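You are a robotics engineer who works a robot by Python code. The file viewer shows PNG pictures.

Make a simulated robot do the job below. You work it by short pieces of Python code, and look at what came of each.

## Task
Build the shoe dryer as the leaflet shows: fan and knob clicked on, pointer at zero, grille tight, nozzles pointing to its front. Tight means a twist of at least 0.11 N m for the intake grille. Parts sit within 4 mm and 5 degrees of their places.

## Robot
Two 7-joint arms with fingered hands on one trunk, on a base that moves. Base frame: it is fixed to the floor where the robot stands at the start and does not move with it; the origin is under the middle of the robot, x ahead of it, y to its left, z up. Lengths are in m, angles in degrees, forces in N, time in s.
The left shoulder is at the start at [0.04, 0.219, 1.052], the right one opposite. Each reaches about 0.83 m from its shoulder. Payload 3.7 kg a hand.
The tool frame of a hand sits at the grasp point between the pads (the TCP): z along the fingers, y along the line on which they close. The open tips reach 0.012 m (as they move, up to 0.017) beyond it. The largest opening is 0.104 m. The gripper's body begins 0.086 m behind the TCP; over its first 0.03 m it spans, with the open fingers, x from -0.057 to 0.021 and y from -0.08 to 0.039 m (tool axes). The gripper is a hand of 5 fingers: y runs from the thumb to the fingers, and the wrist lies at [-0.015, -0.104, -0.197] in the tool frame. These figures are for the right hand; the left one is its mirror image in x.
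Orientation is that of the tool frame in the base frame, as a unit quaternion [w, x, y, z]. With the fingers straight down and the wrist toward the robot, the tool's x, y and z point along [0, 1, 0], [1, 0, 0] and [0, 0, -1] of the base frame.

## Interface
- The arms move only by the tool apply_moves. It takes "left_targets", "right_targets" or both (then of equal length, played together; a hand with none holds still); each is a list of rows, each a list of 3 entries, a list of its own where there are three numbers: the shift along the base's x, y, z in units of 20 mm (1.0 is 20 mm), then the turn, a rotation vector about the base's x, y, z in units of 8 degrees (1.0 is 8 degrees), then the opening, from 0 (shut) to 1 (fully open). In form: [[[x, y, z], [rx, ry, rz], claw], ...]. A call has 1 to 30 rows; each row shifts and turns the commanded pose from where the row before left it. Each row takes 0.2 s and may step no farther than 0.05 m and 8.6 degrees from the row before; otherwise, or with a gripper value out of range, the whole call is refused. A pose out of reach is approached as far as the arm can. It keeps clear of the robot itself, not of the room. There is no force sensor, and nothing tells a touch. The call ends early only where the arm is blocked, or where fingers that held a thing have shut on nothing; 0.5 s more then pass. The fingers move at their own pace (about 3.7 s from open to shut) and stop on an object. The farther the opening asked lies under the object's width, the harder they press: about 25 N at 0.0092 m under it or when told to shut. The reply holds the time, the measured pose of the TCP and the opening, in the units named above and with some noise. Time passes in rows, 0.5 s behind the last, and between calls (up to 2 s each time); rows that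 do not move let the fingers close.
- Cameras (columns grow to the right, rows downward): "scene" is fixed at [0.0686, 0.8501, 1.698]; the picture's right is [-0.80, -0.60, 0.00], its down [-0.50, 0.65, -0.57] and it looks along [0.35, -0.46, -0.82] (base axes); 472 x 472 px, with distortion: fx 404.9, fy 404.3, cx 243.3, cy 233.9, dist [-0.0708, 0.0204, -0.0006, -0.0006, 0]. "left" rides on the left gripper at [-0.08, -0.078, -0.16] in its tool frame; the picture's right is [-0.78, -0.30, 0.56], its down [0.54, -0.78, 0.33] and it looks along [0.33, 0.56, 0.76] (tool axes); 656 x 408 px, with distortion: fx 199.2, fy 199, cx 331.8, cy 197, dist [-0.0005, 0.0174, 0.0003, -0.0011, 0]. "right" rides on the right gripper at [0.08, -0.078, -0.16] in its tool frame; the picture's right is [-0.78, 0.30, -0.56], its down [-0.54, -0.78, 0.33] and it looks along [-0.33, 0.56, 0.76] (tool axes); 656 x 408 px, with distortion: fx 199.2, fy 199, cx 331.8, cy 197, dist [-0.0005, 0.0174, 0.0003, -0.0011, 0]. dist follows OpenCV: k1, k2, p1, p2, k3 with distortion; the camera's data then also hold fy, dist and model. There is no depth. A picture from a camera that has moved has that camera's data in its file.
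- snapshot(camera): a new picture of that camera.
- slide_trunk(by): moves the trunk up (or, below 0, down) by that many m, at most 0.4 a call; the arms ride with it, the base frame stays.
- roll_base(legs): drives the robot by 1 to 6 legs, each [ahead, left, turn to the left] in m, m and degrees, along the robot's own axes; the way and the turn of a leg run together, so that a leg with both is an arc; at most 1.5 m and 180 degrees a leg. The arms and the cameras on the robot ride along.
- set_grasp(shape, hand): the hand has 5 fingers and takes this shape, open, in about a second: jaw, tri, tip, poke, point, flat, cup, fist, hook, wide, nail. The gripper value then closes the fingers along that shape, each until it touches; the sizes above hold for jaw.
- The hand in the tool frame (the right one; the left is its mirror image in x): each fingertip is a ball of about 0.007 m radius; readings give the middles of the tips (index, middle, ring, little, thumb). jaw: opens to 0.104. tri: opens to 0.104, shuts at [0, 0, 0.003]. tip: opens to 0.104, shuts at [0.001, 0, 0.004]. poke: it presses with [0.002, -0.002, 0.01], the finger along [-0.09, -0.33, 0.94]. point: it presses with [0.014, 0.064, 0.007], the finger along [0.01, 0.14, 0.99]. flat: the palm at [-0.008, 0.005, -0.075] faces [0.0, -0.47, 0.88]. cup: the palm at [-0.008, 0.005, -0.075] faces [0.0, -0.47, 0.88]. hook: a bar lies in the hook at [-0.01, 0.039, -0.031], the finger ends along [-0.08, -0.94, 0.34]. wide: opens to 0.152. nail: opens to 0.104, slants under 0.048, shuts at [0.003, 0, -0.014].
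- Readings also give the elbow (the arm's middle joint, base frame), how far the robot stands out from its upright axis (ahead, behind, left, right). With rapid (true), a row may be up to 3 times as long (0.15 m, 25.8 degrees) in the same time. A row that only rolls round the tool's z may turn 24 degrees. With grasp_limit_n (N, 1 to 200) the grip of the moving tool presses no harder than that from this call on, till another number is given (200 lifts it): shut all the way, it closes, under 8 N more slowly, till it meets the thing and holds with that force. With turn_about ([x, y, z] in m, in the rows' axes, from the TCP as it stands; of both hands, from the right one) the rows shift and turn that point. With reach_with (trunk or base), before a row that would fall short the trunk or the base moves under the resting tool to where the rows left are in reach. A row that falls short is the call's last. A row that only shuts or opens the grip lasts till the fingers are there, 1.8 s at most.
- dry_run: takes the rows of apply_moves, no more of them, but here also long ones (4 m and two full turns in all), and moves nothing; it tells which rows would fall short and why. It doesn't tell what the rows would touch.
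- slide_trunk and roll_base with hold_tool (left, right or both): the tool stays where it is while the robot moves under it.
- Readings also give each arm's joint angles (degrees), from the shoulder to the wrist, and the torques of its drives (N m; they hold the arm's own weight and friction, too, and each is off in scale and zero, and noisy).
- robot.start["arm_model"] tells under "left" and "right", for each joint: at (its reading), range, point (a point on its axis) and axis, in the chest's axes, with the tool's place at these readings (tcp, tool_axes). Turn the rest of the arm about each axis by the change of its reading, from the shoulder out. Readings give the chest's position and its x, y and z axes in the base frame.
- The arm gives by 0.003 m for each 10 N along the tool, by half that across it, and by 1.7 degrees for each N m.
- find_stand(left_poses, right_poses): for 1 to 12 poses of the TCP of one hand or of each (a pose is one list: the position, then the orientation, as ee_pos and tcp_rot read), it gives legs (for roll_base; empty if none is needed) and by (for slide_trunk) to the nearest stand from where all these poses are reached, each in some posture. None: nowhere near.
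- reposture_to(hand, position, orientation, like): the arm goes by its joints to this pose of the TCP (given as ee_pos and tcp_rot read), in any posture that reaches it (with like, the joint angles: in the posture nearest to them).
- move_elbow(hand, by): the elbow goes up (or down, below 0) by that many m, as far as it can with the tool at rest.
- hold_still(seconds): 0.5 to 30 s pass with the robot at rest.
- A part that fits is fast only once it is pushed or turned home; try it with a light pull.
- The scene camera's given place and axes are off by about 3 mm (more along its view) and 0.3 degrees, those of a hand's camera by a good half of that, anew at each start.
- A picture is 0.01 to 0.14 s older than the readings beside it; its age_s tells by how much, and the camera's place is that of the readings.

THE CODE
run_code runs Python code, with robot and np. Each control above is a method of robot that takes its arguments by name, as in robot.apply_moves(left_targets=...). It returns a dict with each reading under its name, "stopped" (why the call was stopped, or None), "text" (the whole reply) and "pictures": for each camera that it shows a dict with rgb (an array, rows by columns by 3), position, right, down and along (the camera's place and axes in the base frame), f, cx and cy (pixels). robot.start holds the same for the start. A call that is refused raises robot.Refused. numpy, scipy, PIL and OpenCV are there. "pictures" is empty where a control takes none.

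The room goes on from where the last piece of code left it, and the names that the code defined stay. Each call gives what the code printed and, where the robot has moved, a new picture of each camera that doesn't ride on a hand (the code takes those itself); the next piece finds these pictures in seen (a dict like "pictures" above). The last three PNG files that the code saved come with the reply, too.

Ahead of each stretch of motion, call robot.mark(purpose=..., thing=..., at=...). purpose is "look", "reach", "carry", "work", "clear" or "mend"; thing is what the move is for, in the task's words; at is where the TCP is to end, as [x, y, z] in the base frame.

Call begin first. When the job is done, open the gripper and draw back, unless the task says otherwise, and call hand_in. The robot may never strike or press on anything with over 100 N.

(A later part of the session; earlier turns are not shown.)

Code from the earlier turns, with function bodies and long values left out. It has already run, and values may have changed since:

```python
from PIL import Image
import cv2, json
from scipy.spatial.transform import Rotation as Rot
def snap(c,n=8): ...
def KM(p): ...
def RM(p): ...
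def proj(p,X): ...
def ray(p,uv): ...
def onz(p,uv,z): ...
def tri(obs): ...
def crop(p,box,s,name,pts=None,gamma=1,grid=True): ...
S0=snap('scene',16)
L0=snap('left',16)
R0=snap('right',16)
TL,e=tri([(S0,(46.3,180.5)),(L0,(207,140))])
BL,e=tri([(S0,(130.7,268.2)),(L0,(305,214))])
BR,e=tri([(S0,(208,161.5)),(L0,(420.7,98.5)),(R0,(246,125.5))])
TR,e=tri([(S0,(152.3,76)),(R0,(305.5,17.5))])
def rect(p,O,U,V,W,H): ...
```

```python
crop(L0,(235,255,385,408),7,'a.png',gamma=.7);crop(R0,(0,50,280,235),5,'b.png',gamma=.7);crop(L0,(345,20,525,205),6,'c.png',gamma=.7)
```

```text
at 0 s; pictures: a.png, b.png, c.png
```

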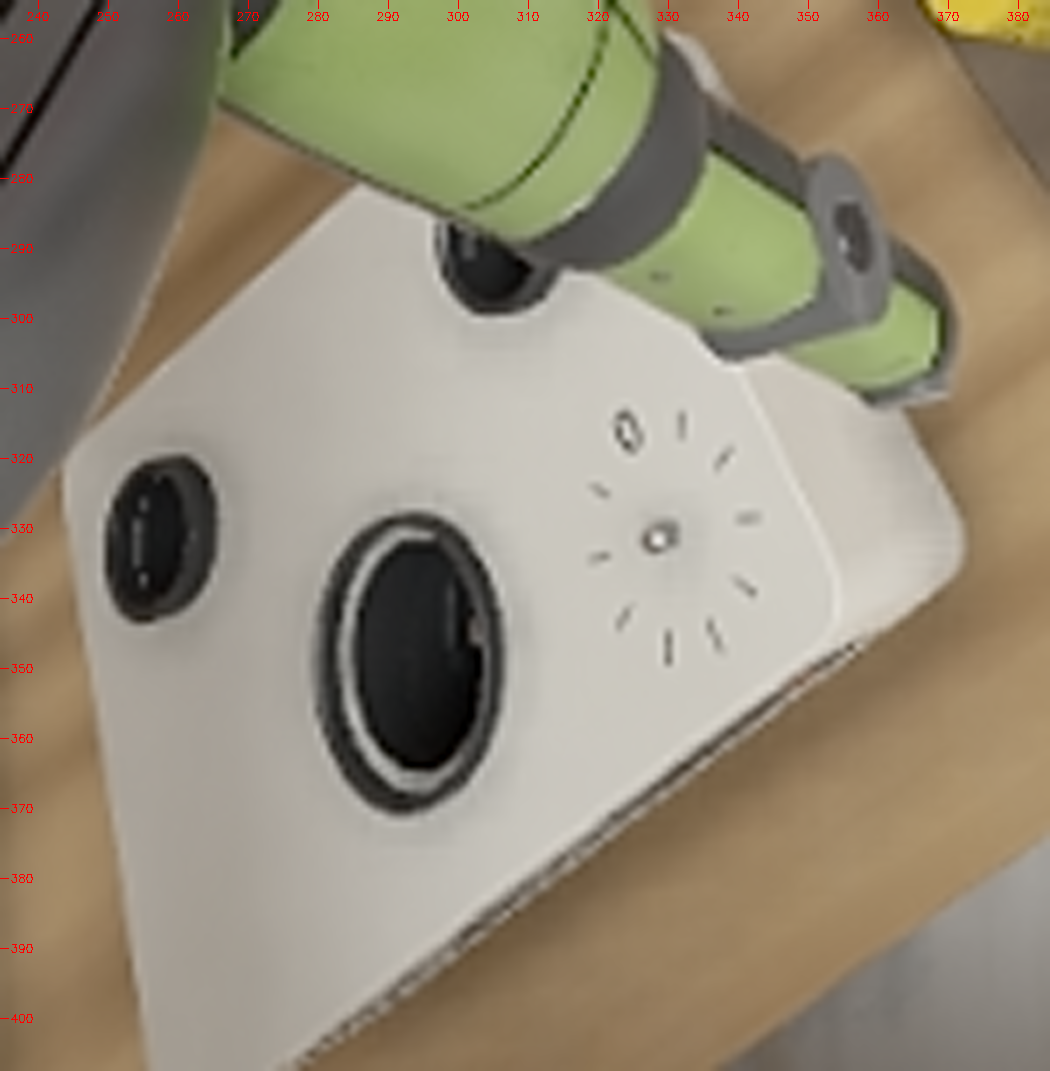

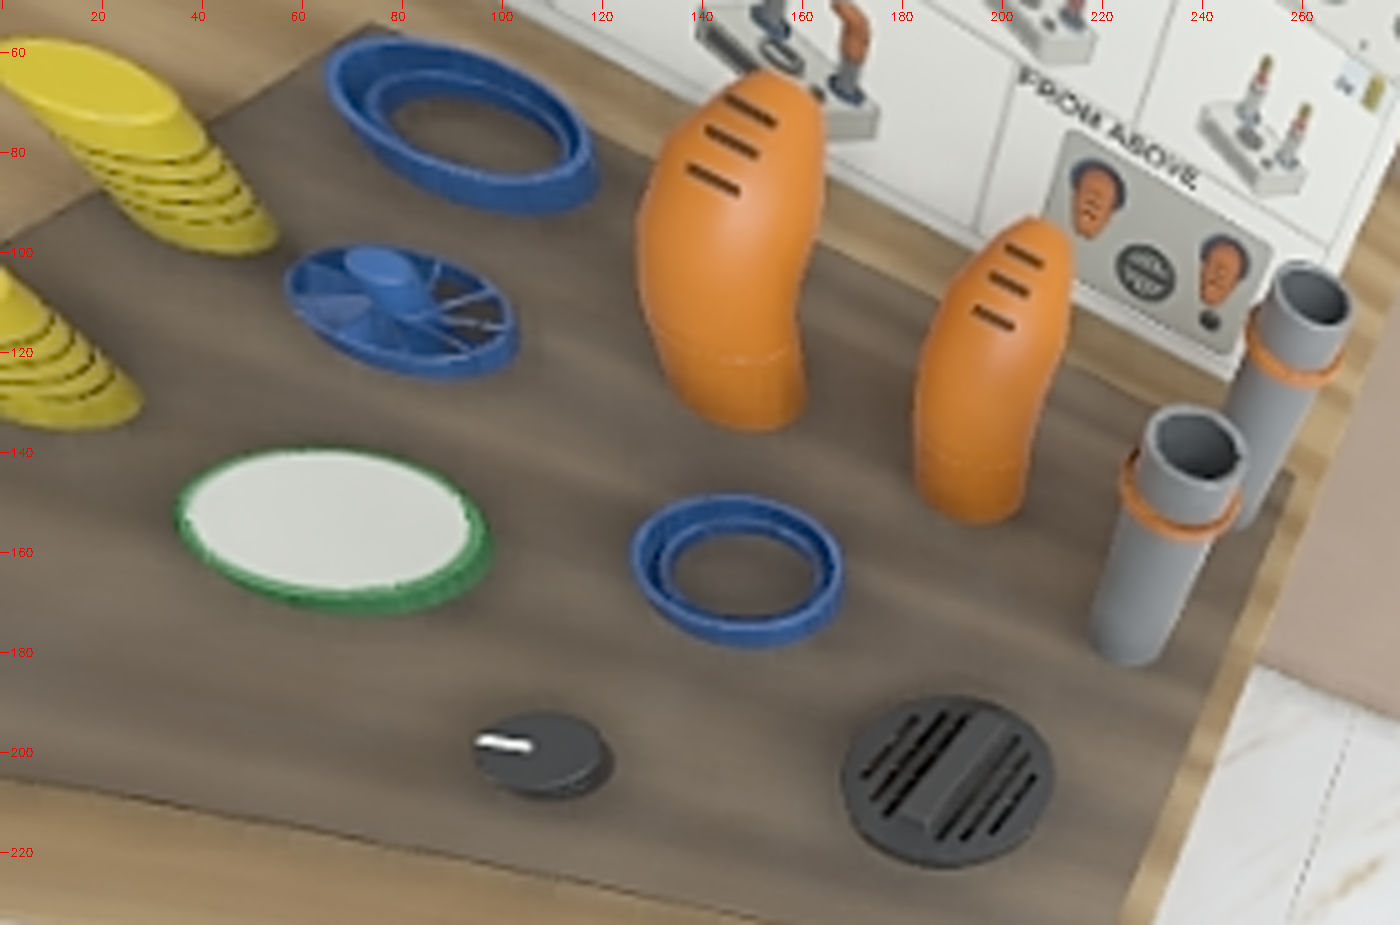

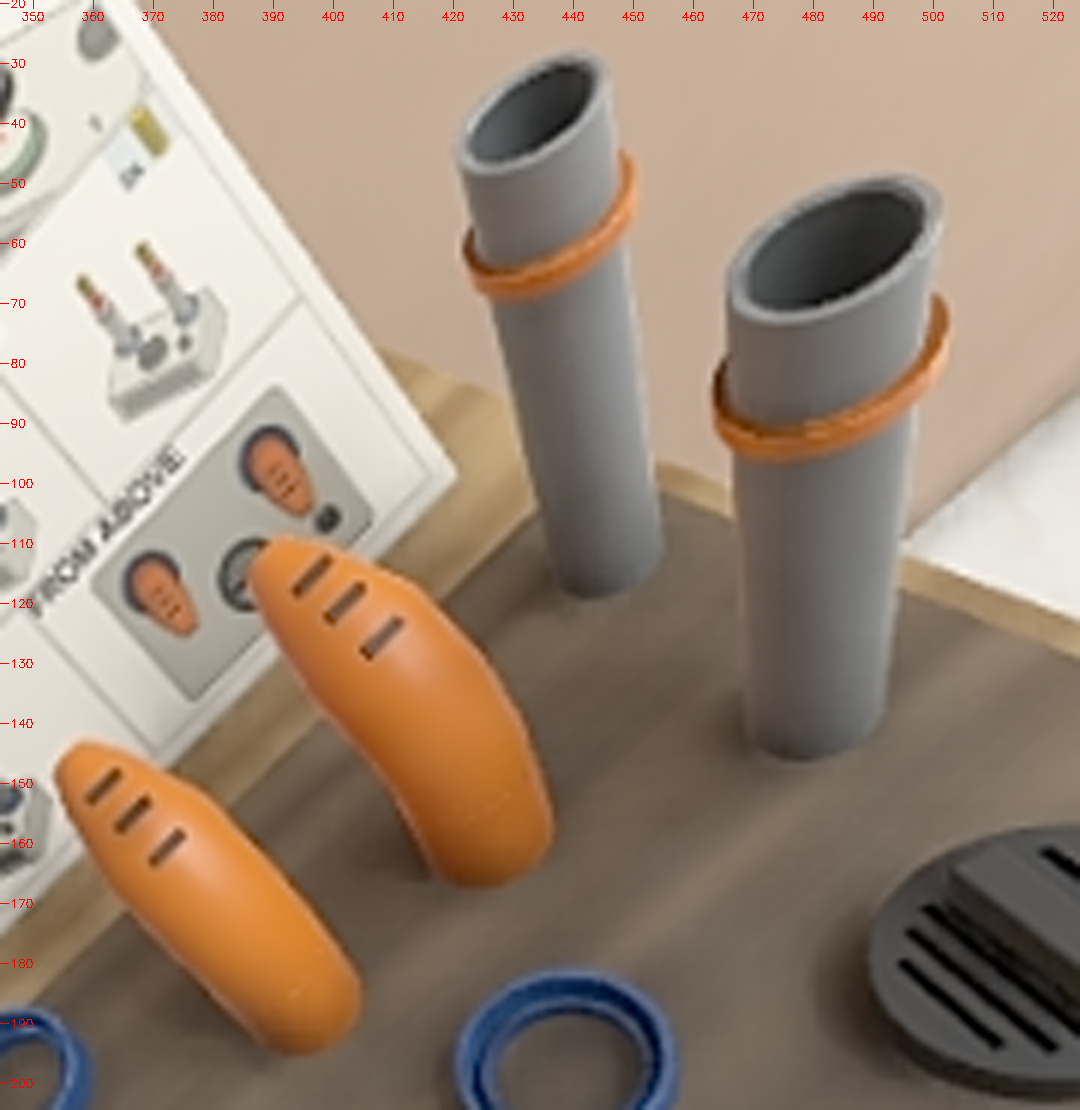

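```python
np.set_printoptions(precision=4,suppress=True,linewidth=160)
O={'fan':[(212.8,238.7),(371,215.7),(75.1,102.9)],'y1':[(200.7,246.7),(347,225.5),(16.7,65.9)],'y2':[(230.7,253.7),(373,251.8),None],
'filter':[(248.3,245.3),(414,240.3),(64.9,153.3)],'knob':[(279.8,231.5),(477.3,239),(107.1,199.5)],'rA':[(180.5,237),(346.5,199),(90.5,71.3)],
'rB':[(251.2,217),(438.7,196.2),(146.7,161.9)],'t1':[(229.3,126.8),(433.2,38.2),(261.5,108.3)],'t2':[(259.5,140.5),(483.7,60.8),(238.7,138.5)],
'mat1':[(162.8,248.7),(332.3,204),(74,54)],'mat2':[(266.5,292.5),(410.5,320),None],
'well':[(201.3,340.8),(292.8,349),None],'sockL':[(152.8,358.3),(256.3,331.3),None],'kshaft':[(226.8,308),(328.2,331.3),None],'zero':[(216.5,305.3),(324.2,316),None],
'tick':[(237.5,308),(341,338.3),None],'tick2':[(219.5,317.3),(320.3,334),None],'tick3':[(231.8,318.2),(330,347),None]}
for k,v in O.items():
    X,e=tri([(p,uv) for p,uv in zip([S0,L0,R0],v) if uv]);print(k,X,e)
def ortho(p,x0,x1,y0,y1,z,s=4000,gamma=.7,name=None,st=.01):
    W=int((y1-y0)*s);H=int((x1-x0)*s)
    a=rect(p,np.array([x1,y1,z]),np.array([0,y0-y1,0]),np.array([x0-x1,0,0]),W,H)
    a=((a/255.)**gamma*255).astype(np.uint8).copy()
    for y in np.arange(np.ceil(y0/st)*st,y1,st):
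        X=int((y1-y)*s); cv2.line(a,(X,0),(X,8),(255,0,0),1); cv2.putText(a,'%d'%round(y*1000),(X-12,20),0,0.38,(255,0,0),1)
    for x in np.arange(np.ceil(x0/st)*st,x1,st):
        Y=int((x1-x)*s); cv2.line(a,(0,Y),(8,Y),(255,0,0),1); cv2.putText(a,'%d'%round(x*1000),(10,Y+4),0,0.38,(255,0,0),1)
    if name: Image.fromarray(a).save(name)
    return a
ortho(S0,.28,.72,.12,.9,.81,1600,name='a.png',st=.05);
```

```text
fan [0.482  0.4309 0.8445] [array([ 0.9, -0. ]), array([-1.4,  1.3]), array([3.7, 0.3])]
y1 [0.4794 0.4792 0.8687] [array([ 0.7, -0.2]), array([-1.5,  1.4]), array([5.5, 1.5])]
y2 [0.4113 0.4491 0.8627] [array([0.2, 0.1]), array([-0.2, -0.3])]
filter [0.4027 0.3839 0.8305] [array([ 1.3, -0.2]), array([-2. ,  1.9]), array([ 4.9, -0.3])]
knob [0.3622 0.2991 0.8312] [array([ 1.4, -0.2]), array([-2.2,  1.7]), array([ 3.2, -1.2])]
rA [0.5582 0.4715 0.8324] [array([ 1. , -0.1]), array([-1.9,  1.4]), array([4.2, 1.3])]
rB [0.4518 0.3059 0.8313] [array([ 1.1, -0.4]), array([-2. ,  2.1]), array([ 2.5, -0.3])]
t1 [0.6126 0.192  0.9821] [array([ 0.9, -0.4]), array([-2.2,  2.5]), array([ 0.9, -0. ])]
t2 [0.517  0.1862 0.9817] [array([ 1. , -0.4]), array([-3. ,  2.8]), array([ 0.9, -0.3])]
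mat1 [0.5822 0.519  0.813 ] [array([ 0.6, -0.3]), array([-1.4,  1.2]), array([3.8, 1.6])]
mat2 [0.2956 0.4563 0.8046] [array([0.3, 0.1]), array([-0.3, -0.3])]
well [0.3192 0.6636 0.8786] [array([0.6, 0.3]), array([-0.4, -0.8])]
sockL [0.3726 0.7536 0.8835] [array([0.3, 0.2]), array([-0.2, -0.4])]
kshaft [0.3228 0.5739 0.8825] [array([0.3, 0.1]), array([-0.3, -0.5])]
zero [0.3473 0.5801 0.8748] [array([0.4, 0.2]), array([-0.3, -0.5])]
tick [0.3067 0.5573 0.8753] [array([0.2, 0. ]), array([-0.2, -0.2])]
tick2 [0.3241 0.598  0.8742] [array([0.4, 0.2]), array([-0.3, -0.6])]
tick3 [0.3015 0.5836 0.8748] [array([0.4, 0.1]), array([-0.3, -0.5])]
at 0 s; pictures: a.png
```

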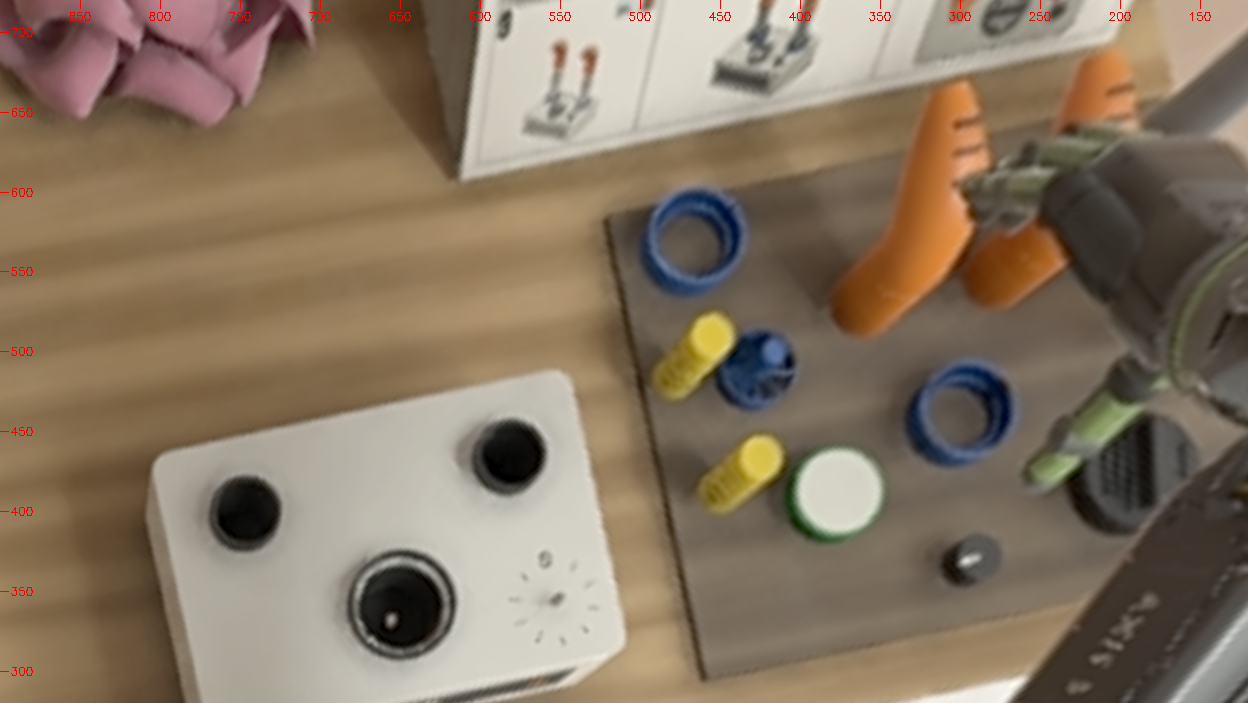

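```python
from scipy.optimize import least_squares
from scipy.ndimage import map_coordinates, gaussian_filter
print(proj(R0,R0['position']+ray(R0,(16.7,65.9))))
for k,v in O.items():
    if v[2]:
        print(k,tri([(S0,v[0]),(L0,v[1])]),tri([(S0,v[0]),(R0,v[2])]))
def adj(p,d,intr=None):
    q=dict(p); R=RM(p); U,_,Vt=np.linalg.svd(R); R=U@Vt
    q['position']=p['position']+d[3:6]@R
    R=Rot.from_rotvec(d[:3]).as_matrix()@R
    q['right'],q['down'],q['along']=R
    if intr is not None:
        q['f']=p['f']*(1+intr[0]);q['fy']=p['fy']*(1+intr[0]);q['cx']=p['cx']+intr[1];q['cy']=p['cy']+intr[2]
        q['dist']=np.array(p['dist'])+np.array([intr[3],intr[4],0,0,0])
    return q
keys=list(O)
X0=np.array([tri([(p,uv) for p,uv in zip([S0,L0,R0],O[k]) if uv])[0] for k in keys])
for si in [1e-3,1]:
    sig=np.r_[[.005]*3,.003,.003,.006,[.003]*3,.002,.002,.003,[.003]*3,.002,.002,.003,np.array([.01,2,2,.01,.01])*si]
    def res(x):
        c=x[:23]*sig; cams=[adj(S0,c[:6]),adj(L0,c[6:12],c[18:]),adj(R0,c[12:18],c[18:])]
        X=X0+x[23:].reshape(-1,3)*.001; r=[x[:23]]
        for k,Xi in zip(keys,X):
            for p,uv in zip(cams,O[k]):
                if uv: r.append((proj(p,Xi)[0]-uv)/.4)
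        return np.concatenate(r)
    s=least_squares(res,np.zeros(23+X0.size)); print(s.cost,s.x[:23]*sig)
    print(np.c_[X0+s.x[23:].reshape(-1,3)*.001])
```

```text
[[16.5747 65.8628]]
fan (array([0.4869, 0.4289, 0.8373]), [array([0.1, 0.1]), array([-0.1, -0.2])]) (array([0.4809, 0.4333, 0.8457]), [array([0.6, 0.5]), array([ 0.8, -1. ])])
y1 (array([0.4836, 0.4777, 0.8623]), [array([ 0., -0.]), array([-0., -0.])]) (array([0.478 , 0.4815, 0.8705]), [array([0.4, 0.4]), array([ 0.7, -0.7])])
filter (array([0.4078, 0.3806, 0.8201]), [array([0.4, 0.2]), array([-0.5, -0.5])]) (array([0.4015, 0.3869, 0.8316]), [array([0.9, 0.6]), array([ 1.2, -1.4])])
knob (array([0.3664, 0.2949, 0.8212]), [array([0.7, 0.2]), array([-1.3, -0.8])]) (array([0.3617, 0.3015, 0.8311]), [array([1. , 0.6]), array([ 1.2, -1.6])])
rA (array([0.5653, 0.4692, 0.8228]), [array([0.1, 0.1]), array([-0.1, -0.1])]) (array([0.5567, 0.4747, 0.8347]), [array([0.5, 0.5]), array([ 0.6, -0.8])])
rB (array([0.4591, 0.2999, 0.8172]), [array([0.1, 0.1]), array([-0.2, -0.2])]) (array([0.4511, 0.3087, 0.8309]), [array([0.6, 0.5]), array([ 0.6, -0.9])])
t1 (array([0.6211, 0.1851, 0.9746]), [array([ 0.1, -0.7]), array([-0.3,  1.6])]) (array([0.6139, 0.1935, 0.9804]), [array([0.2, 0.3]), array([ 0.3, -0.3])])
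t2 (array([0.5277, 0.1754, 0.9688]), [array([-0.1, -0.6]), array([-0.2,  1.3])]) (array([0.5183, 0.1875, 0.9795]), [array([0.3, 0.3]), array([ 0.4, -0.5])])
mat1 (array([0.5879, 0.5174, 0.8051]), [array([-0.1, -0.1]), array([0.1, 0.1])]) (array([0.5804, 0.5215, 0.8154]), [array([0.3, 0.2]), array([ 0.3, -0.4])])
9.7034408156015 [-0.0023 -0.0034 -0.0005  0.0012 -0.      0.0003  0.0016  0.0013 -0.0017 -0.0011  0.0013 -0.0017  0.0001 -0.0025  0.0004  0.0008 -0.0004  0.0038  0.
  0.     -0.      0.     -0.    ]
[[0.4812 0.4283 0.8455]
 [0.4787 0.4763 0.8698]
 [0.4065 0.4484 0.8714]
 [0.4016 0.3815 0.8322]
 [0.3615 0.2968 0.8316]
 [0.5564 0.4687 0.8348]
 [0.4508 0.3035 0.8329]
 [0.6109 0.1898 0.9835]
 [0.5161 0.1838 0.9824]
 [0.5807 0.5158 0.815 ]
 [0.2929 0.4559 0.8132]
 [0.3162 0.661  0.8851]
 [0.3693 0.7501 0.8898]
 [0.3198 0.572  0.8892]
 [0.3439 0.578  0.8817]
 [0.3041 0.5556 0.882 ]
 [0.321  0.5959 0.8809]
 [0.2987 0.5817 0.8814]]
8.190293183577714 [-0.001  -0.0021 -0.0012  0.0004  0.0001  0.0005  0.0015  0.0006 -0.0012 -0.0003  0.0012 -0.0018 -0.0006 -0.0018  0.0001  0.0007 -0.0007  0.0027  0.0074
  0.3111 -0.0212  0.0079 -0.0021]
[[0.4835 0.4291 0.8417]
 [0.4804 0.4774 0.8672]
 [0.4085 0.4492 0.8679]
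 [0.4037 0.3822 0.8286]
 [0.3635 0.2973 0.8277]
 [0.5592 0.4696 0.8308]
 [0.4532 0.3039 0.8288]
 [0.6133 0.1902 0.9803]
 [0.5179 0.1842 0.9798]
 [0.5835 0.5169 0.811 ]
 [0.2948 0.4568 0.8093]
 [0.3183 0.6623 0.8812]
 [0.3718 0.7517 0.8855]
 [0.3216 0.5731 0.8856]
 [0.3458 0.5791 0.8781]
 [0.3059 0.5566 0.8785]
 [0.323  0.597  0.8772]
 [0.3006 0.5828 0.8777]]
at 0 s; pictures: none, as the robot has not moved
```

```python
def q2R(q): return Rot.from_quat([q[1],q[2],q[3],q[0]])
def R2q(R): q=R.as_quat(); return [q[3],q[0],q[1],q[2]]
R0t=Rot.from_matrix(np.array([[0,1,0],[1,0,0],[0,0,-1.]]).T)
def Ry(psi): return Rot.from_euler('z',psi,degrees=True)*R0t
rs=[robot.snapshot(camera='left') for i in range(12)]
print(rs[0].keys())
print(rs[0]['text'])
print(np.std([r['pictures']['left']['position'] for r in rs],0),np.std([r['pictures']['left']['along'] for r in rs],0))
cmd={'p':np.array(robot.start['left_ee_pos']),'R':q2R(robot.start['left_tcp_rot']),'g':1.0}
def dry(wps):
    p,R=cmd['p'],cmd['R'];rows=[]
    for P_,R_ in wps:
        P_=np.array(P_); rows.append([list((P_-p)/.02),list((R_*R.inv()).as_rotvec(degrees=True)/8),cmd['g']]);p,R=P_,R_
    return robot.dry_run(left_targets=rows)
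r=dry([((.32,.662,.93),Ry(a)) for a in range(0,271,15)]);print(r['text']);print(r.keys())
r=dry([((.32,.662,.93),Ry(-a)) for a in range(0,271,15)]);print(r['text'])
```

```text
dict_keys(['stopped', 'text', 'taken', 'pictures'])
taken
[0. 0. 0.] [0. 0. 0.]
left hand would fall short: row 15, 16, 17, 18, 19 (row 15: joint 5, 6 at its end (1 is at the shoulder); short by 0.001 m and 11.0 degrees; no clear posture reaches the last pose from here; it does with the base 0.071 m ahead and 0.071 to the left; it does with the tool turned by [30.0, 0.0, 0.0] degrees about the base axes; with reach_with the robot looks for a place from which the rows are in reach)
left fingertips at the last pose, as now bent (base frame): [[0.313, 0.603, 0.929], [0.33, 0.602, 0.928], [0.347, 0.601, 0.932], [0.362, 0.604, 0.951], [0.319, 0.72, 0.93]]
dict_keys(['stopped', 'text', 'left hand would fall short', 'left fingertips at the last pose, as now bent (base frame)', 'pictures'])
left hand would fall short: row 7, 8, 9, 10, 11, 12, 13, 14, 15, 16, 17, 18, 19 (row 7: joint 5, 6 at its end (1 is at the shoulder); short by 0.002 m and 16.0 degrees; another posture of the arm reaches the last pose; with reach_with the robot looks for a place from which the rows are in reach)
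left fingertips at the last pose, as now bent (base frame): [[0.325, 0.719, 0.929], [0.308, 0.72, 0.928], [0.291, 0.721, 0.932], [0.276, 0.718, 0.951], [0.319, 0.602, 0.93]]
at 0 s; pictures: scene
```

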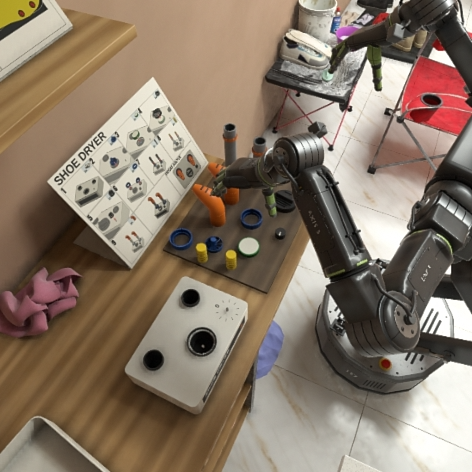

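```python
from scipy.spatial.transform import Slerp
cmd['R']=Ry(0)
ft=np.array(robot.dry_run(left_targets=[[[0,0,0],[0,0,0],1.0]])['left fingertips at the last pose, as now bent (base frame)'])
est=ft-cmd['R'].apply(np.array(robot.start['left_fingertips']));print(est,est.mean(0))
cmd['p']=est.mean(0)
LOG=[];last={}
def state(r):
    last.clear();last.update(r)
    p=np.array(r['left_ee_pos']);R=q2R(r['left_tcp_rot'])
    LOG.append((cmd['p'].copy(),cmd['R'],{k:v for k,v in r.items() if k!='pictures'}))
    print('t',r['time_s'],'stop',r['stopped'],'cmd',cmd['p'],'err mm',np.round((p-cmd['p'])*1000,1),'rot err',np.round((R*cmd['R'].inv()).as_rotvec(degrees=True),2),'w',r['left_gripper_width'])
    print('  q',r['left_joint angles'],'tq',r['left_joint torques'])
def send(poses,**kw):
    r=None
    for i in range(0,len(poses),30):
        rows=[];p,R=cmd['p'],cmd['R']
        for P_,R_,g in poses[i:i+30]:
            rows.append([[float(v) for v in (P_-p)/.02],[float(v) for v in (R_*R.inv()).as_rotvec(degrees=True)/8],float(g)]);p,R=P_,R_
        r=robot.apply_moves(left_targets=rows,**kw)
        cmd.update(p=np.array(p),R=R,g=g);state(r)
        if r['stopped']: print(r['text']);break
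    return r
def plan(wps,v=.035,w=7.5,smooth=.012):
    # wps: (pos,R,g); corners rounded, eased at both ends
    Ps=[cmd['p']]+[np.array(a[0],float) for a in wps];Rs=[cmd['R']]+[a[1] for a in wps];Gs=[cmd['g']]+[a[2] for a in wps]
    T=[0]
    for i in range(len(wps)): T.append(T[-1]+max(np.linalg.norm(Ps[i+1]-Ps[i])/v,np.degrees((Rs[i+1]*Rs[i].inv()).magnitude())/w,1e-3))
    T=np.array(T);sl=Slerp(T,Rot.concatenate(Rs))
    n=1
    while True:
        wt=np.minimum(np.minimum(np.arange(n)+1,n-np.arange(n))/2.5,1)
        if wt.sum()>=T[-1]: break
        n+=1
    ts=np.minimum(np.cumsum(wt)/wt.sum()*T[-1],T[-1]);out=[];Pa=np.array(Ps)
    f=lambda t:np.array([np.interp(t,T,Pa[:,k]) for k in range(3)])
    for t in ts:
        h=min(smooth/v*2,t,T[-1]-t)
        p=np.mean([f(t+u) for u in np.linspace(-h,h,9)],0)
        out.append((p,sl(t),Gs[min(np.searchsorted(T,t),len(Gs)-1)]))
    return out
def go(wps,v=.035,w=7.5,smooth=.012,**kw): return send(plan(wps,v,w,smooth),**kw)
V={}
def look(name,n=6):
    L=snap('left',n);S=snap('scene',n)
    V[name]={'L':L,'S':S,'cp':cmd['p'].copy(),'cR':cmd['R'],'r':{k:v for k,v in last.items() if k!='pictures'}}
    print('cam in cmd frame',cmd['R'].inv().apply(L['position']-cmd['p']),cmd['R'].inv().apply(L['along']))
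    return L,S
last.update(robot.start);look('start')
robot.mark(purpose='reach',thing='fan',at=[.483,.429,.836])
r=robot.set_grasp(shape='tip',hand='left');state(r);print(r['left_fingertips'])
r=go([((.483,.429,.915),Ry(0),.33)],v=.02);print(r['left_fingertips'])
L,S=look('fan_pre')
crop(L,(0,0,656,408),2,'a.png',gamma=.8);crop(S,(100,80,340,320),4,'b.png',gamma=.8);
```

```text
[[0.3843 0.411  1.0555]
 [0.3837 0.4113 1.0564]
 [0.3841 0.4109 1.056 ]
 [0.3839 0.4114 1.056 ]
 [0.3838 0.4116 1.056 ]] [0.384  0.4112 1.056 ]
cam in cmd frame [-0.0783 -0.0761 -0.1596] [0.3314 0.5571 0.7615]
t 0.9 stop None cmd [0.384  0.4112 1.056 ] err mm [ 0.6  0.5 -1.9] rot err [-0.16  0.    0.  ] w 0.1033
  q [16.0, 100.9, 16.9, 112.1, 97.8, -82.1, 25.1] tq [5.79, 11.75, 4.91, -1.71, -0.31, 0.75, 0.11]
[[-0.0011, 0.0586, 0.0028], [0.0089, -0.0029, -0.0421], [0.025, -0.0083, -0.0501], [0.0379, -0.0086, -0.0566], [-0.0006, -0.0588, 0.002]]
t 4.1 stop None cmd [0.483 0.429 0.915] err mm [-0.4  0.1 -0.3] rot err [-0.16  0.    0.  ] w 0.035
  q [-19.9, 109.4, 16.8, 103.5, 91.9, -47.4, 25.2] tq [8.81, 11.4, 6.04, -1.76, -0.23, 0.59, 0.06]
[[-0.0001, 0.0235, 0.0045], [0.0077, -0.0043, -0.0469], [0.0253, -0.0067, -0.0549], [0.0376, -0.0077, -0.0615], [-0.0003, -0.0251, 0.0031]]
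cam in cmd frame [-0.0773 -0.0768 -0.1616] [0.3314 0.554  0.7636]
at 4 s; pictures: scene, a.png, b.png
```

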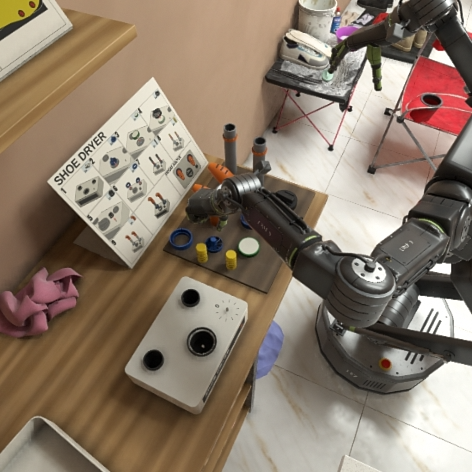

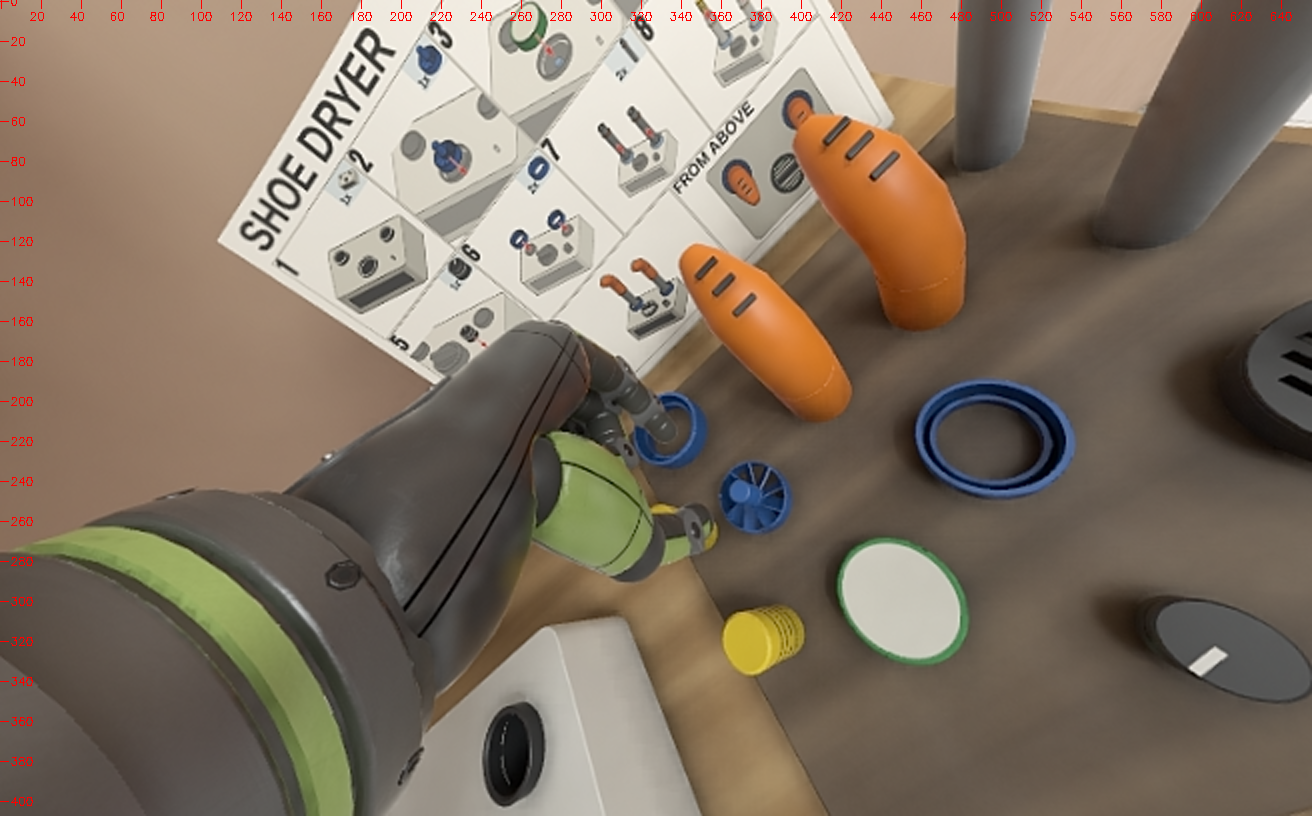

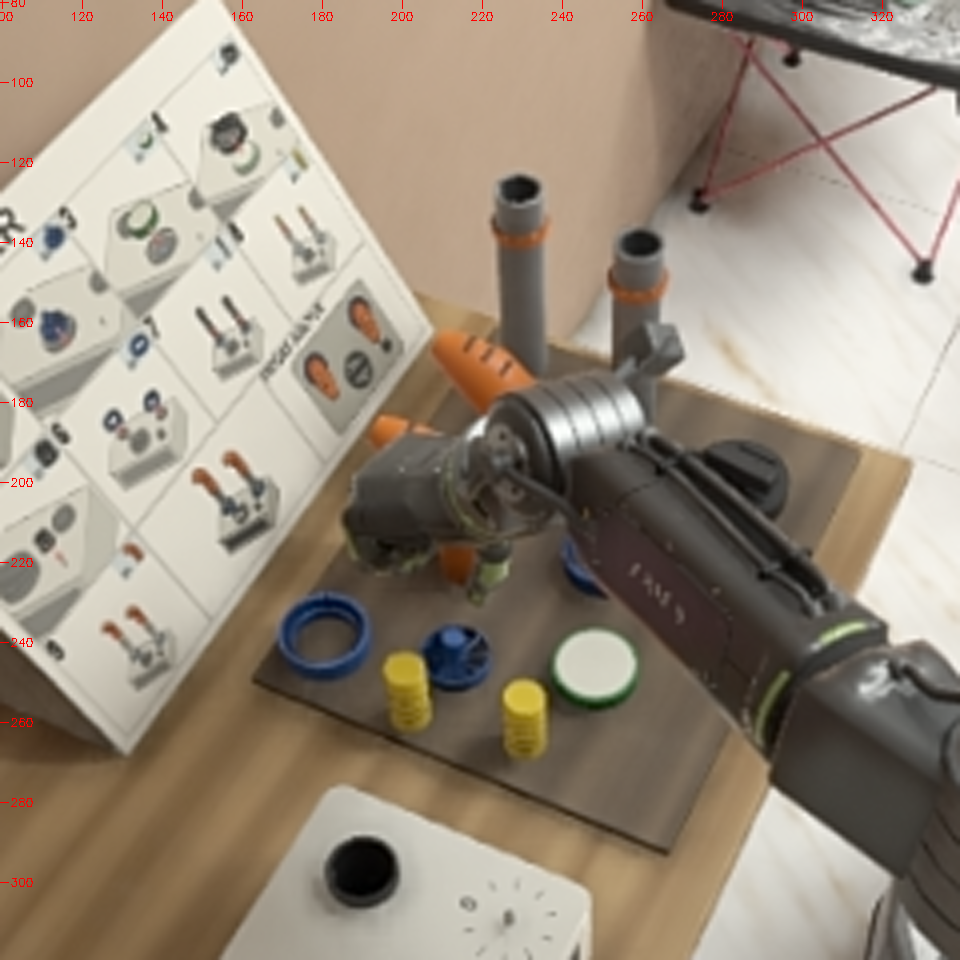

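```python
L1=V['fan_pre']['L'];S1=V['fan_pre']['S']
tips=cmd['p']+cmd['R'].apply(np.array(last['left_fingertips']))
crop(L1,(290,170,420,345),7,'a.png',gamma=.7,pts=proj(L1,tips));crop(L1,(405,180,656,360),5,'b.png',gamma=.7)
Image.fromarray(rect(L1,TL,TR-TL,BL-TL,1400,1000)).save('c.png')
```

```text
at 4 s; pictures: a.png, b.png, c.png
```

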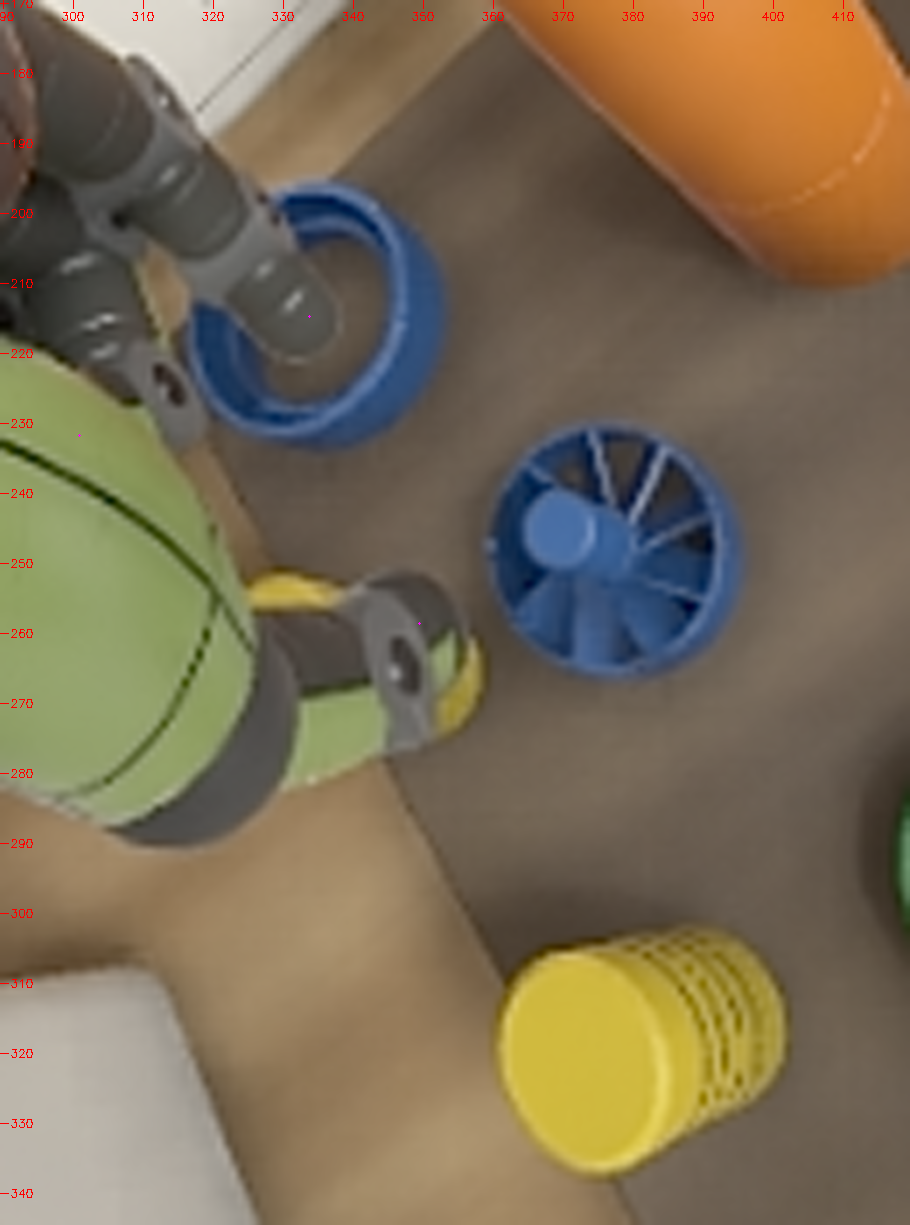

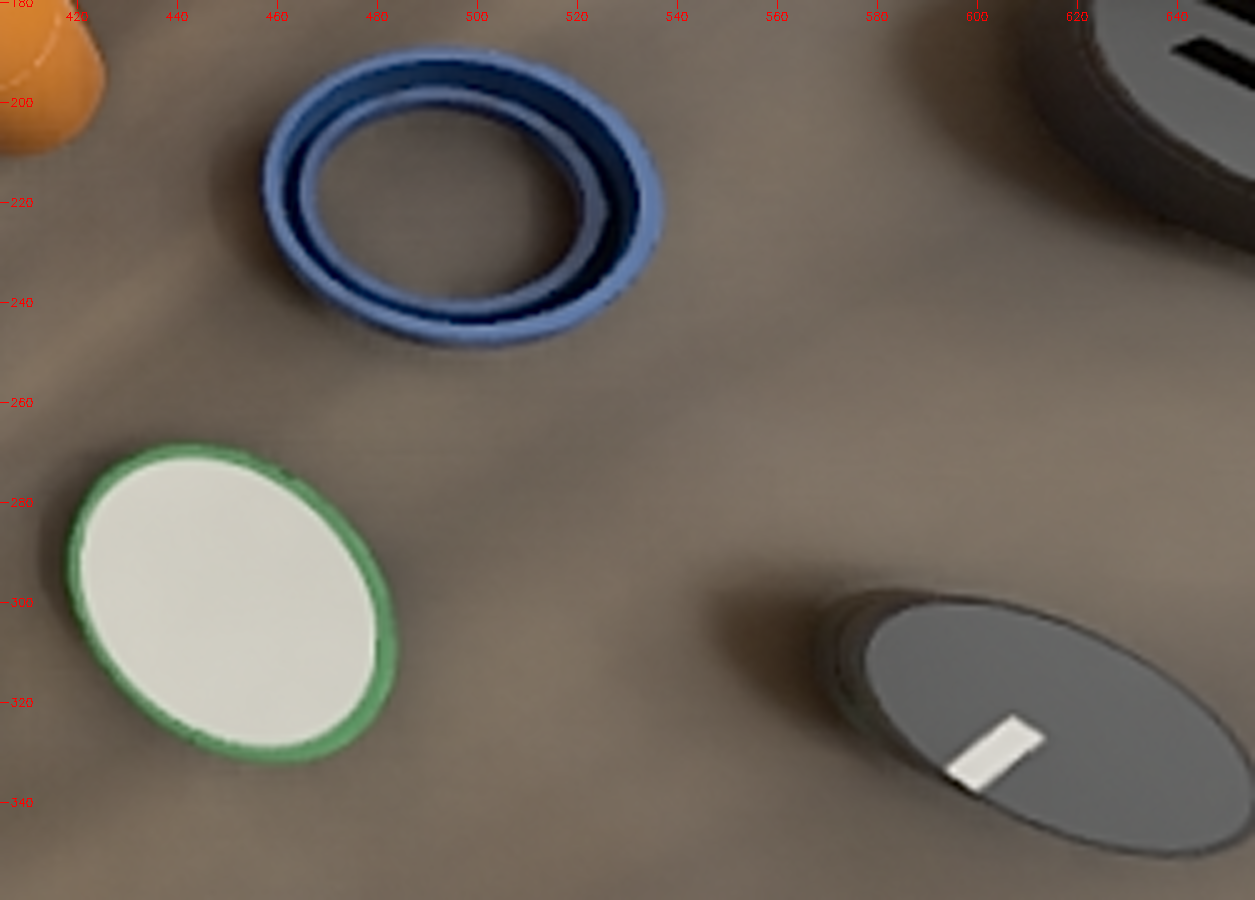

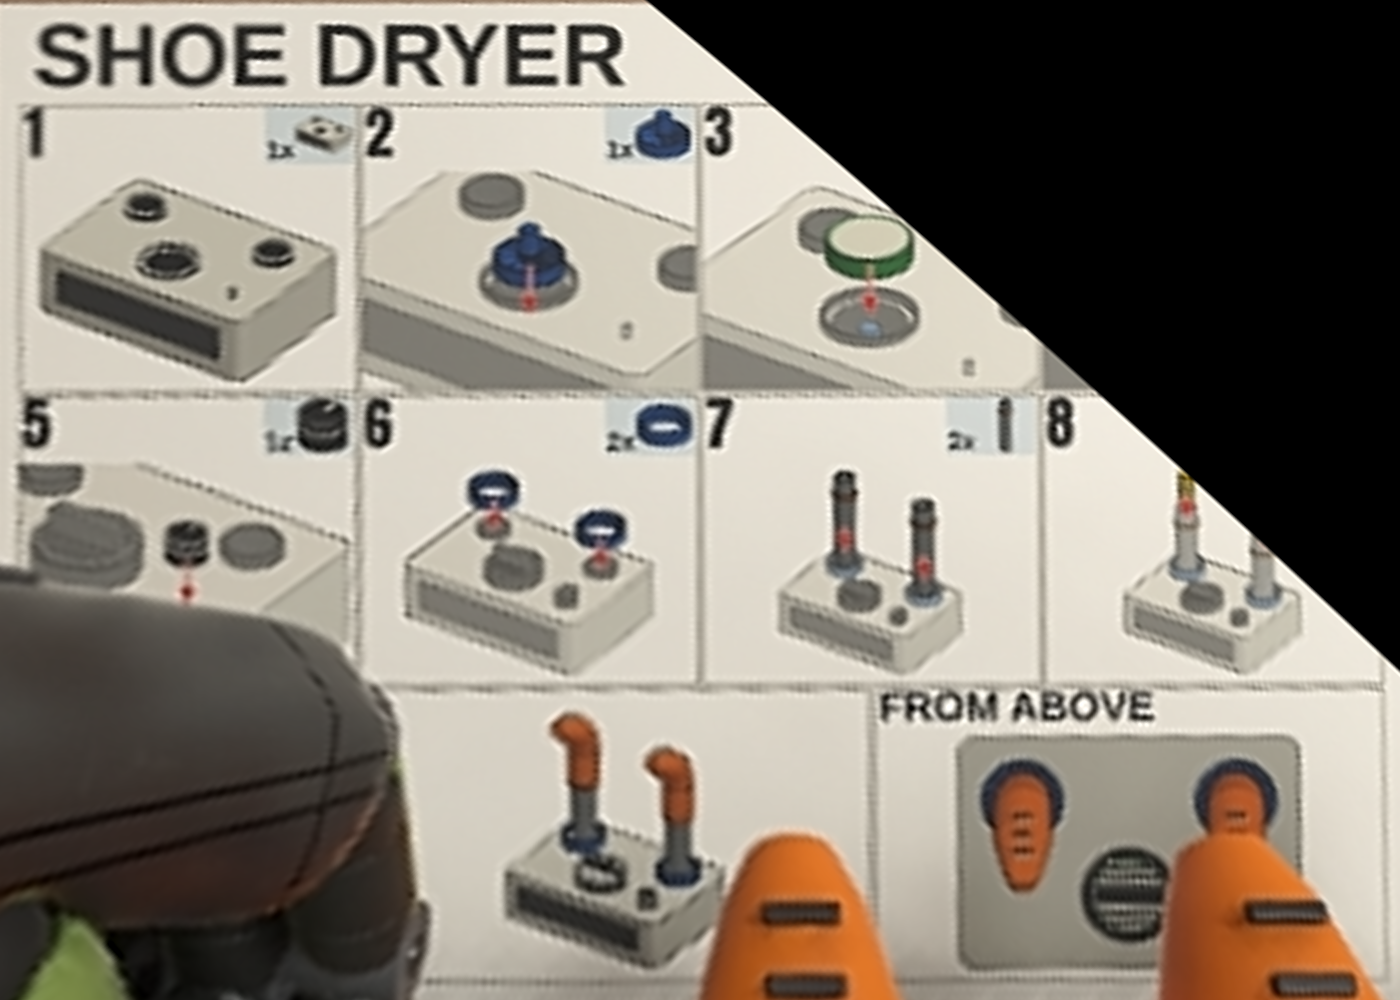

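```python
PAR={};PRI={};OBS=[];VW={}
def par(n,v,s=None):
    PAR[n]=np.atleast_1d(np.array(v,float));PRI[n]=(PAR[n].copy(),np.ones(len(PAR[n]))*(0.05 if s is None else np.array(s)))
par('mS',[0]*6,[.005]*3+[.003,.003,.006]);par('mL',[0]*6,[.003]*3+[.002,.002,.003]);par('mR',[0]*6,[.004]*3+[.002,.002,.003])
for c in 'SLR': par('i'+c,[0]*5,[.004,1,1,.004,.002])
def addview(n,p,c,s=(.0012,.0007)):
    VW[n]=(p,c);par('v'+n,[0]*6,[s[0]]*3+[s[1]]*3)
def cam(n,Q=None):
    Q=Q or PAR;p,c=VW[n];return adj(p,Q['m'+c]+Q['v'+n],Q['i'+c])
def rays(p,uv):
    uv=np.atleast_2d(np.array(uv,float));xd=(uv[:,0]-p['cx'])/p['f'];yd=(uv[:,1]-p['cy'])/p['fy'];k1,k2,p1,p2,k3=p['dist'];x,y=xd.copy(),yd.copy()
    for i in range(7):
        r2=x*x+y*y;xt=xd-2*p1*x*y-p2*(r2+2*x*x);yt=yd-p1*(r2+2*y*y)-2*p2*x*y;rd=np.hypot(xt,yt)+1e-12;r=np.sqrt(r2)
        r=r-(r*(1+k1*r2+k2*r2*r2)-rd)/(1+3*k1*r2+5*k2*r2*r2);x,y=xt*r/rd,yt*r/rd
    d=np.c_[x,y,np.ones(len(x))]@RM(p);return d/np.linalg.norm(d,axis=1)[:,None]
def onzs(p,uv,z):
    d=rays(p,uv);return p['position']+d*((z-p['position'][2])/d[:,2])[:,None]
def cpts(xy,z,r,a=None):
    a=np.linspace(0,2*np.pi,72,endpoint=False) if a is None else a
    return np.c_[xy[0]+r*np.cos(a),xy[1]+r*np.sin(a),np.full(len(a),float(z))]
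def cnorm(p,xy,z,r,a):
    u=proj(p,cpts(xy,z,r,a));t=proj(p,cpts(xy,z,r,a+.001))-u;n=np.c_[-t[:,1],t[:,0]];n/=np.linalg.norm(n,axis=1)[:,None]
    n*=np.sign(np.sum(n*(u-proj(p,[xy[0],xy[1],z])),1))[:,None];return u,n
def cres(p,xy,z,r,E):
    X=onzs(p,E,z);a=np.arctan2(X[:,1]-xy[1],X[:,0]-xy[0]);u,n=cnorm(p,xy,z,r,a);return np.sum((E-u)*n,1)
def ores(o,Q):
    t,v,ns,D,s=o[:5]
    if t=='fn': return np.atleast_1d(D(*[Q[n] for n in ns]))/s
    p=cam(v,Q)
    if t=='pt': return (proj(p,np.concatenate([Q[n] for n in ns]))[0]-D)/s
    if t=='circ': return cres(p,Q[ns[0]],Q[ns[1]][0],Q[ns[2]][0],D)/s
    if t=='cfn': return np.ravel(D(p,*[Q[n] for n in ns]))/s
def onames(o): return list(o[2])+([] if o[1] is None else ['m'+VW[o[1]][1],'i'+VW[o[1]][1],'v'+o[1]])
SD={}
def solve(it=4):
    idx={};N=0
    for n in PAR: idx[n]=np.arange(N,N+len(PAR[n]));N+=len(PAR[n])
    for _ in range(it):
        H=np.zeros((N,N));g=np.zeros(N);c=0
        for n in PAR:
            m,s=PRI[n];H[idx[n],idx[n]]+=1/s**2;g[idx[n]]+=(PAR[n]-m)/s**2
        for o in OBS:
            r=ores(o,PAR);J=[];I=[];Jm=None
            for n in onames(o):
                if o[1] is not None and n=='v'+o[1]: J+=Jm;I+=list(idx[n]);continue
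                Jn=[]
                for k in range(len(PAR[n])):
                    PAR[n][k]+=1e-6;Jn.append((ores(o,PAR)-r)/1e-6);PAR[n][k]-=1e-6
                if o[1] is not None and n=='m'+VW[o[1]][1]: Jm=Jn
                J+=Jn;I+=list(idx[n])
            J=np.array(J).T;kk=1.5 if o[0]!='circ' else .5/o[4];w=np.minimum(1,kk/np.maximum(abs(r),1e-9));I=np.array(I)
            H[np.ix_(I,I)]+=J.T@(J*w[:,None]);g[I]+=J.T@(w*r);c+=np.sum(w*r*r)
        C=np.linalg.inv(H);d=-C@g
        for n in PAR: PAR[n]+=d[idx[n]];SD[n]=np.sqrt(np.diag(C)[idx[n]])
    print('cost',round(c,1),'obs',len(OBS))
def show(*ns):
    for n in ns: print(n,np.round(PAR[n]*1000,1),'+-',np.round(SD[n]*1000,1))
def edges(p,xy,z,r,fn,sign=0,rng=1.5,arc=None,n=60,thr=4):
    a=np.linspace(0,2*np.pi,n,endpoint=False);u,nn=cnorm(p,xy,z,r,a)
    if arc is not None: # picture angles, 0 right, 90 up
        an=np.degrees(np.arctan2(-nn[:,1],nn[:,0]));k=np.zeros(n,bool)
        for a0,a1 in np.atleast_2d(arc): k|=((an-a0)%360)<=((a1-a0)%360)
        u,nn=u[k],nn[k]
    return scan(p,u,nn,fn,sign,rng,thr)
def scan(p,u,nn,fn,sign,rng,thr=4):
    im=fn(p['rgb']);ts=np.arange(-rng-1,rng+1.01,.1);q=u[:,None]+nn[:,None]*ts[None,:,None]
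    pr=map_coordinates(im,[q[...,1],q[...,0]],order=3,mode='nearest');g=pr[:,10:]-pr[:,:-10];tt=ts[5:-5]
    g=abs(g) if sign==0 else g*sign;E=[];h,w=im.shape
    for i in range(len(u)):
        k=np.argmax(g[i])
        if 3<k<len(tt)-4 and g[i,k]>thr and 2<u[i,0]<w-3 and 2<u[i,1]<h-3:
            lo,hi=max(k-7,0),k+8;ww=np.maximum(g[i,lo:hi]-.6*g[i,k],0);E.append(u[i]+nn[i]*(ww@tt[lo:hi])/ww.sum())
    return np.array(E).reshape(-1,2)
gray=lambda a:a@np.array([.3,.59,.11]);red=lambda a:a[...,0];blue=lambda a:a[...,2]
addview('S',S0,'S',(1e-5,1e-5));addview('L0',L0,'L');addview('R0',R0,'R');addview('L1',L1,'L')
O1={'fan':(369.2,245.3),'y2':(372.7,321.2),'rA':(332.3,213.8),'rB':(496,218.3)}
ZN={'fan':'zfan','y1':'zy','y2':'zy','rA':'zr','rB':'zr','t1':'zt','t2':'zt','mat1':'zmat','mat2':'zmat','kshaft':'zks','zero':'ztop','tick':'ztop','tick2':'ztop','tick3':'ztop','filter':'zfil','knob':'zknob','well':'zwell','sockL':'zsock'}
XX=dict(zip(keys,X0+s.x[23:].reshape(-1,3)*.001))
for k in keys:
    par(k,XX[k][:2]);par(ZN[k],XX[k][2])
    for v,uv in zip(['S','L0','R0','L1'],O[k]+[O1.get(k)]):
        if uv: OBS.append(('pt',v,(k,ZN[k]),np.array(uv),.6 if v!='S' else .4))
par('TL',TL);par('BR',BR);par('BL',BL);par('TR',TR)
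for n,v,uv in [('TL','S',(46.3,180.5)),('TL','L0',(207,140)),('TL','L1',(108.3,119.7)),('BL','S',(130.7,268.2)),('BL','L0',(305,214)),('BR','S',(207.8,161.5)),('BR','L0',(420.7,98.5)),('BR','L1',(446.3,61.7)),('TR','S',(152.3,76)),('TR','R0',(305.5,17.5))]:
    OBS.append(('pt',v,(n,),np.array(uv),.5))
solve();show('mS','mL','mR','iL','vL0','vL1','TL','TR','BL','BR',*keys,*set(ZN.values()))
```

```text
cost 24.8 obs 59
mS [-0.  -2.8  1.9  0.5  0.1 -3.5] +- [3.1 3.1 2.8 2.5 2.5 4.7]
mL [ 1.3  1.6 -1.1 -0.5  0.7 -0.9] +- [2.6 2.5 2.4 1.7 1.7 2.3]
mR [ 1.8 -1.9  1.   0.4 -0.2  2.7] +- [3.4 3.4 2.9 1.8 1.7 2.4]
iL [  -1.4  -10.9 -550.9   -1.2   -0.4] +- [  3.5 714.6 673.7   3.7   1.9]
vL0 [ 1.2  0.2 -0.6 -0.   0.7  0.3] +- [1.1 1.1 1.1 0.6 0.6 0.6]
vL1 [-1.   0.1  0.4 -0.  -0.6 -0.3] +- [1.1 1.1 1.1 0.6 0.6 0.7]
TL [ 752.3  641.7 1067.9] +- [3.2 2.8 2.6]
TR [ 843.7  229.1 1065.3] +- [4.4 2.5 3. ]
BL [606.9 610.7 807.8] +- [3.3 2.9 4.2]
BR [696.6 200.2 804. ] +- [4.7 3.1 5. ]
fan [481.7 430. ] +- [2.3 2.2]
y1 [478.5 477.9] +- [2.3 2.3]
y2 [406.7 450.1] +- [2.1 2.1]
filter [401.4 382.6] +- [2.2 2.1]
knob [361.  297.1] +- [2.1 2. ]
rA [557.6 470.6] +- [2.6 2.4]
rB [450.2 303.2] +- [2.2 2. ]
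t1 [613.1 189. ] +- [3.  2.1]
t2 [516.8 183.3] +- [2.5 2. ]
mat1 [581.8 518.2] +- [2.8 2.5]
mat2 [291.4 457.1] +- [2.1 2.3]
well [315.2 663.8] +- [2.1 2.7]
sockL [368.3 753.7] +- [2.3 3.1]
kshaft [318.7 574.1] +- [2.1 2.4]
zero [343.1 580.3] +- [2.1 2.5]
tick [302.8 557.5] +- [2.1 2.4]
tick2 [319.9 598.1] +- [2.1 2.5]
tick3 [297.5 583.8] +- [2.1 2.5]
zt [980.] +- [2.9]
zy [867.] +- [3.]
zwell [882.] +- [3.2]
zknob [828.3] +- [3.5]
zmat [809.9] +- [3.5]
zsock [886.7] +- [3.3]
zr [829.7] +- [3.3]
zks [885.9] +- [3.2]
ztop [878.2] +- [3.]
zfil [828.4] +- [3.4]
zfan [841.8] +- [3.3]
at 4 s; pictures: none, as the robot has not moved
```

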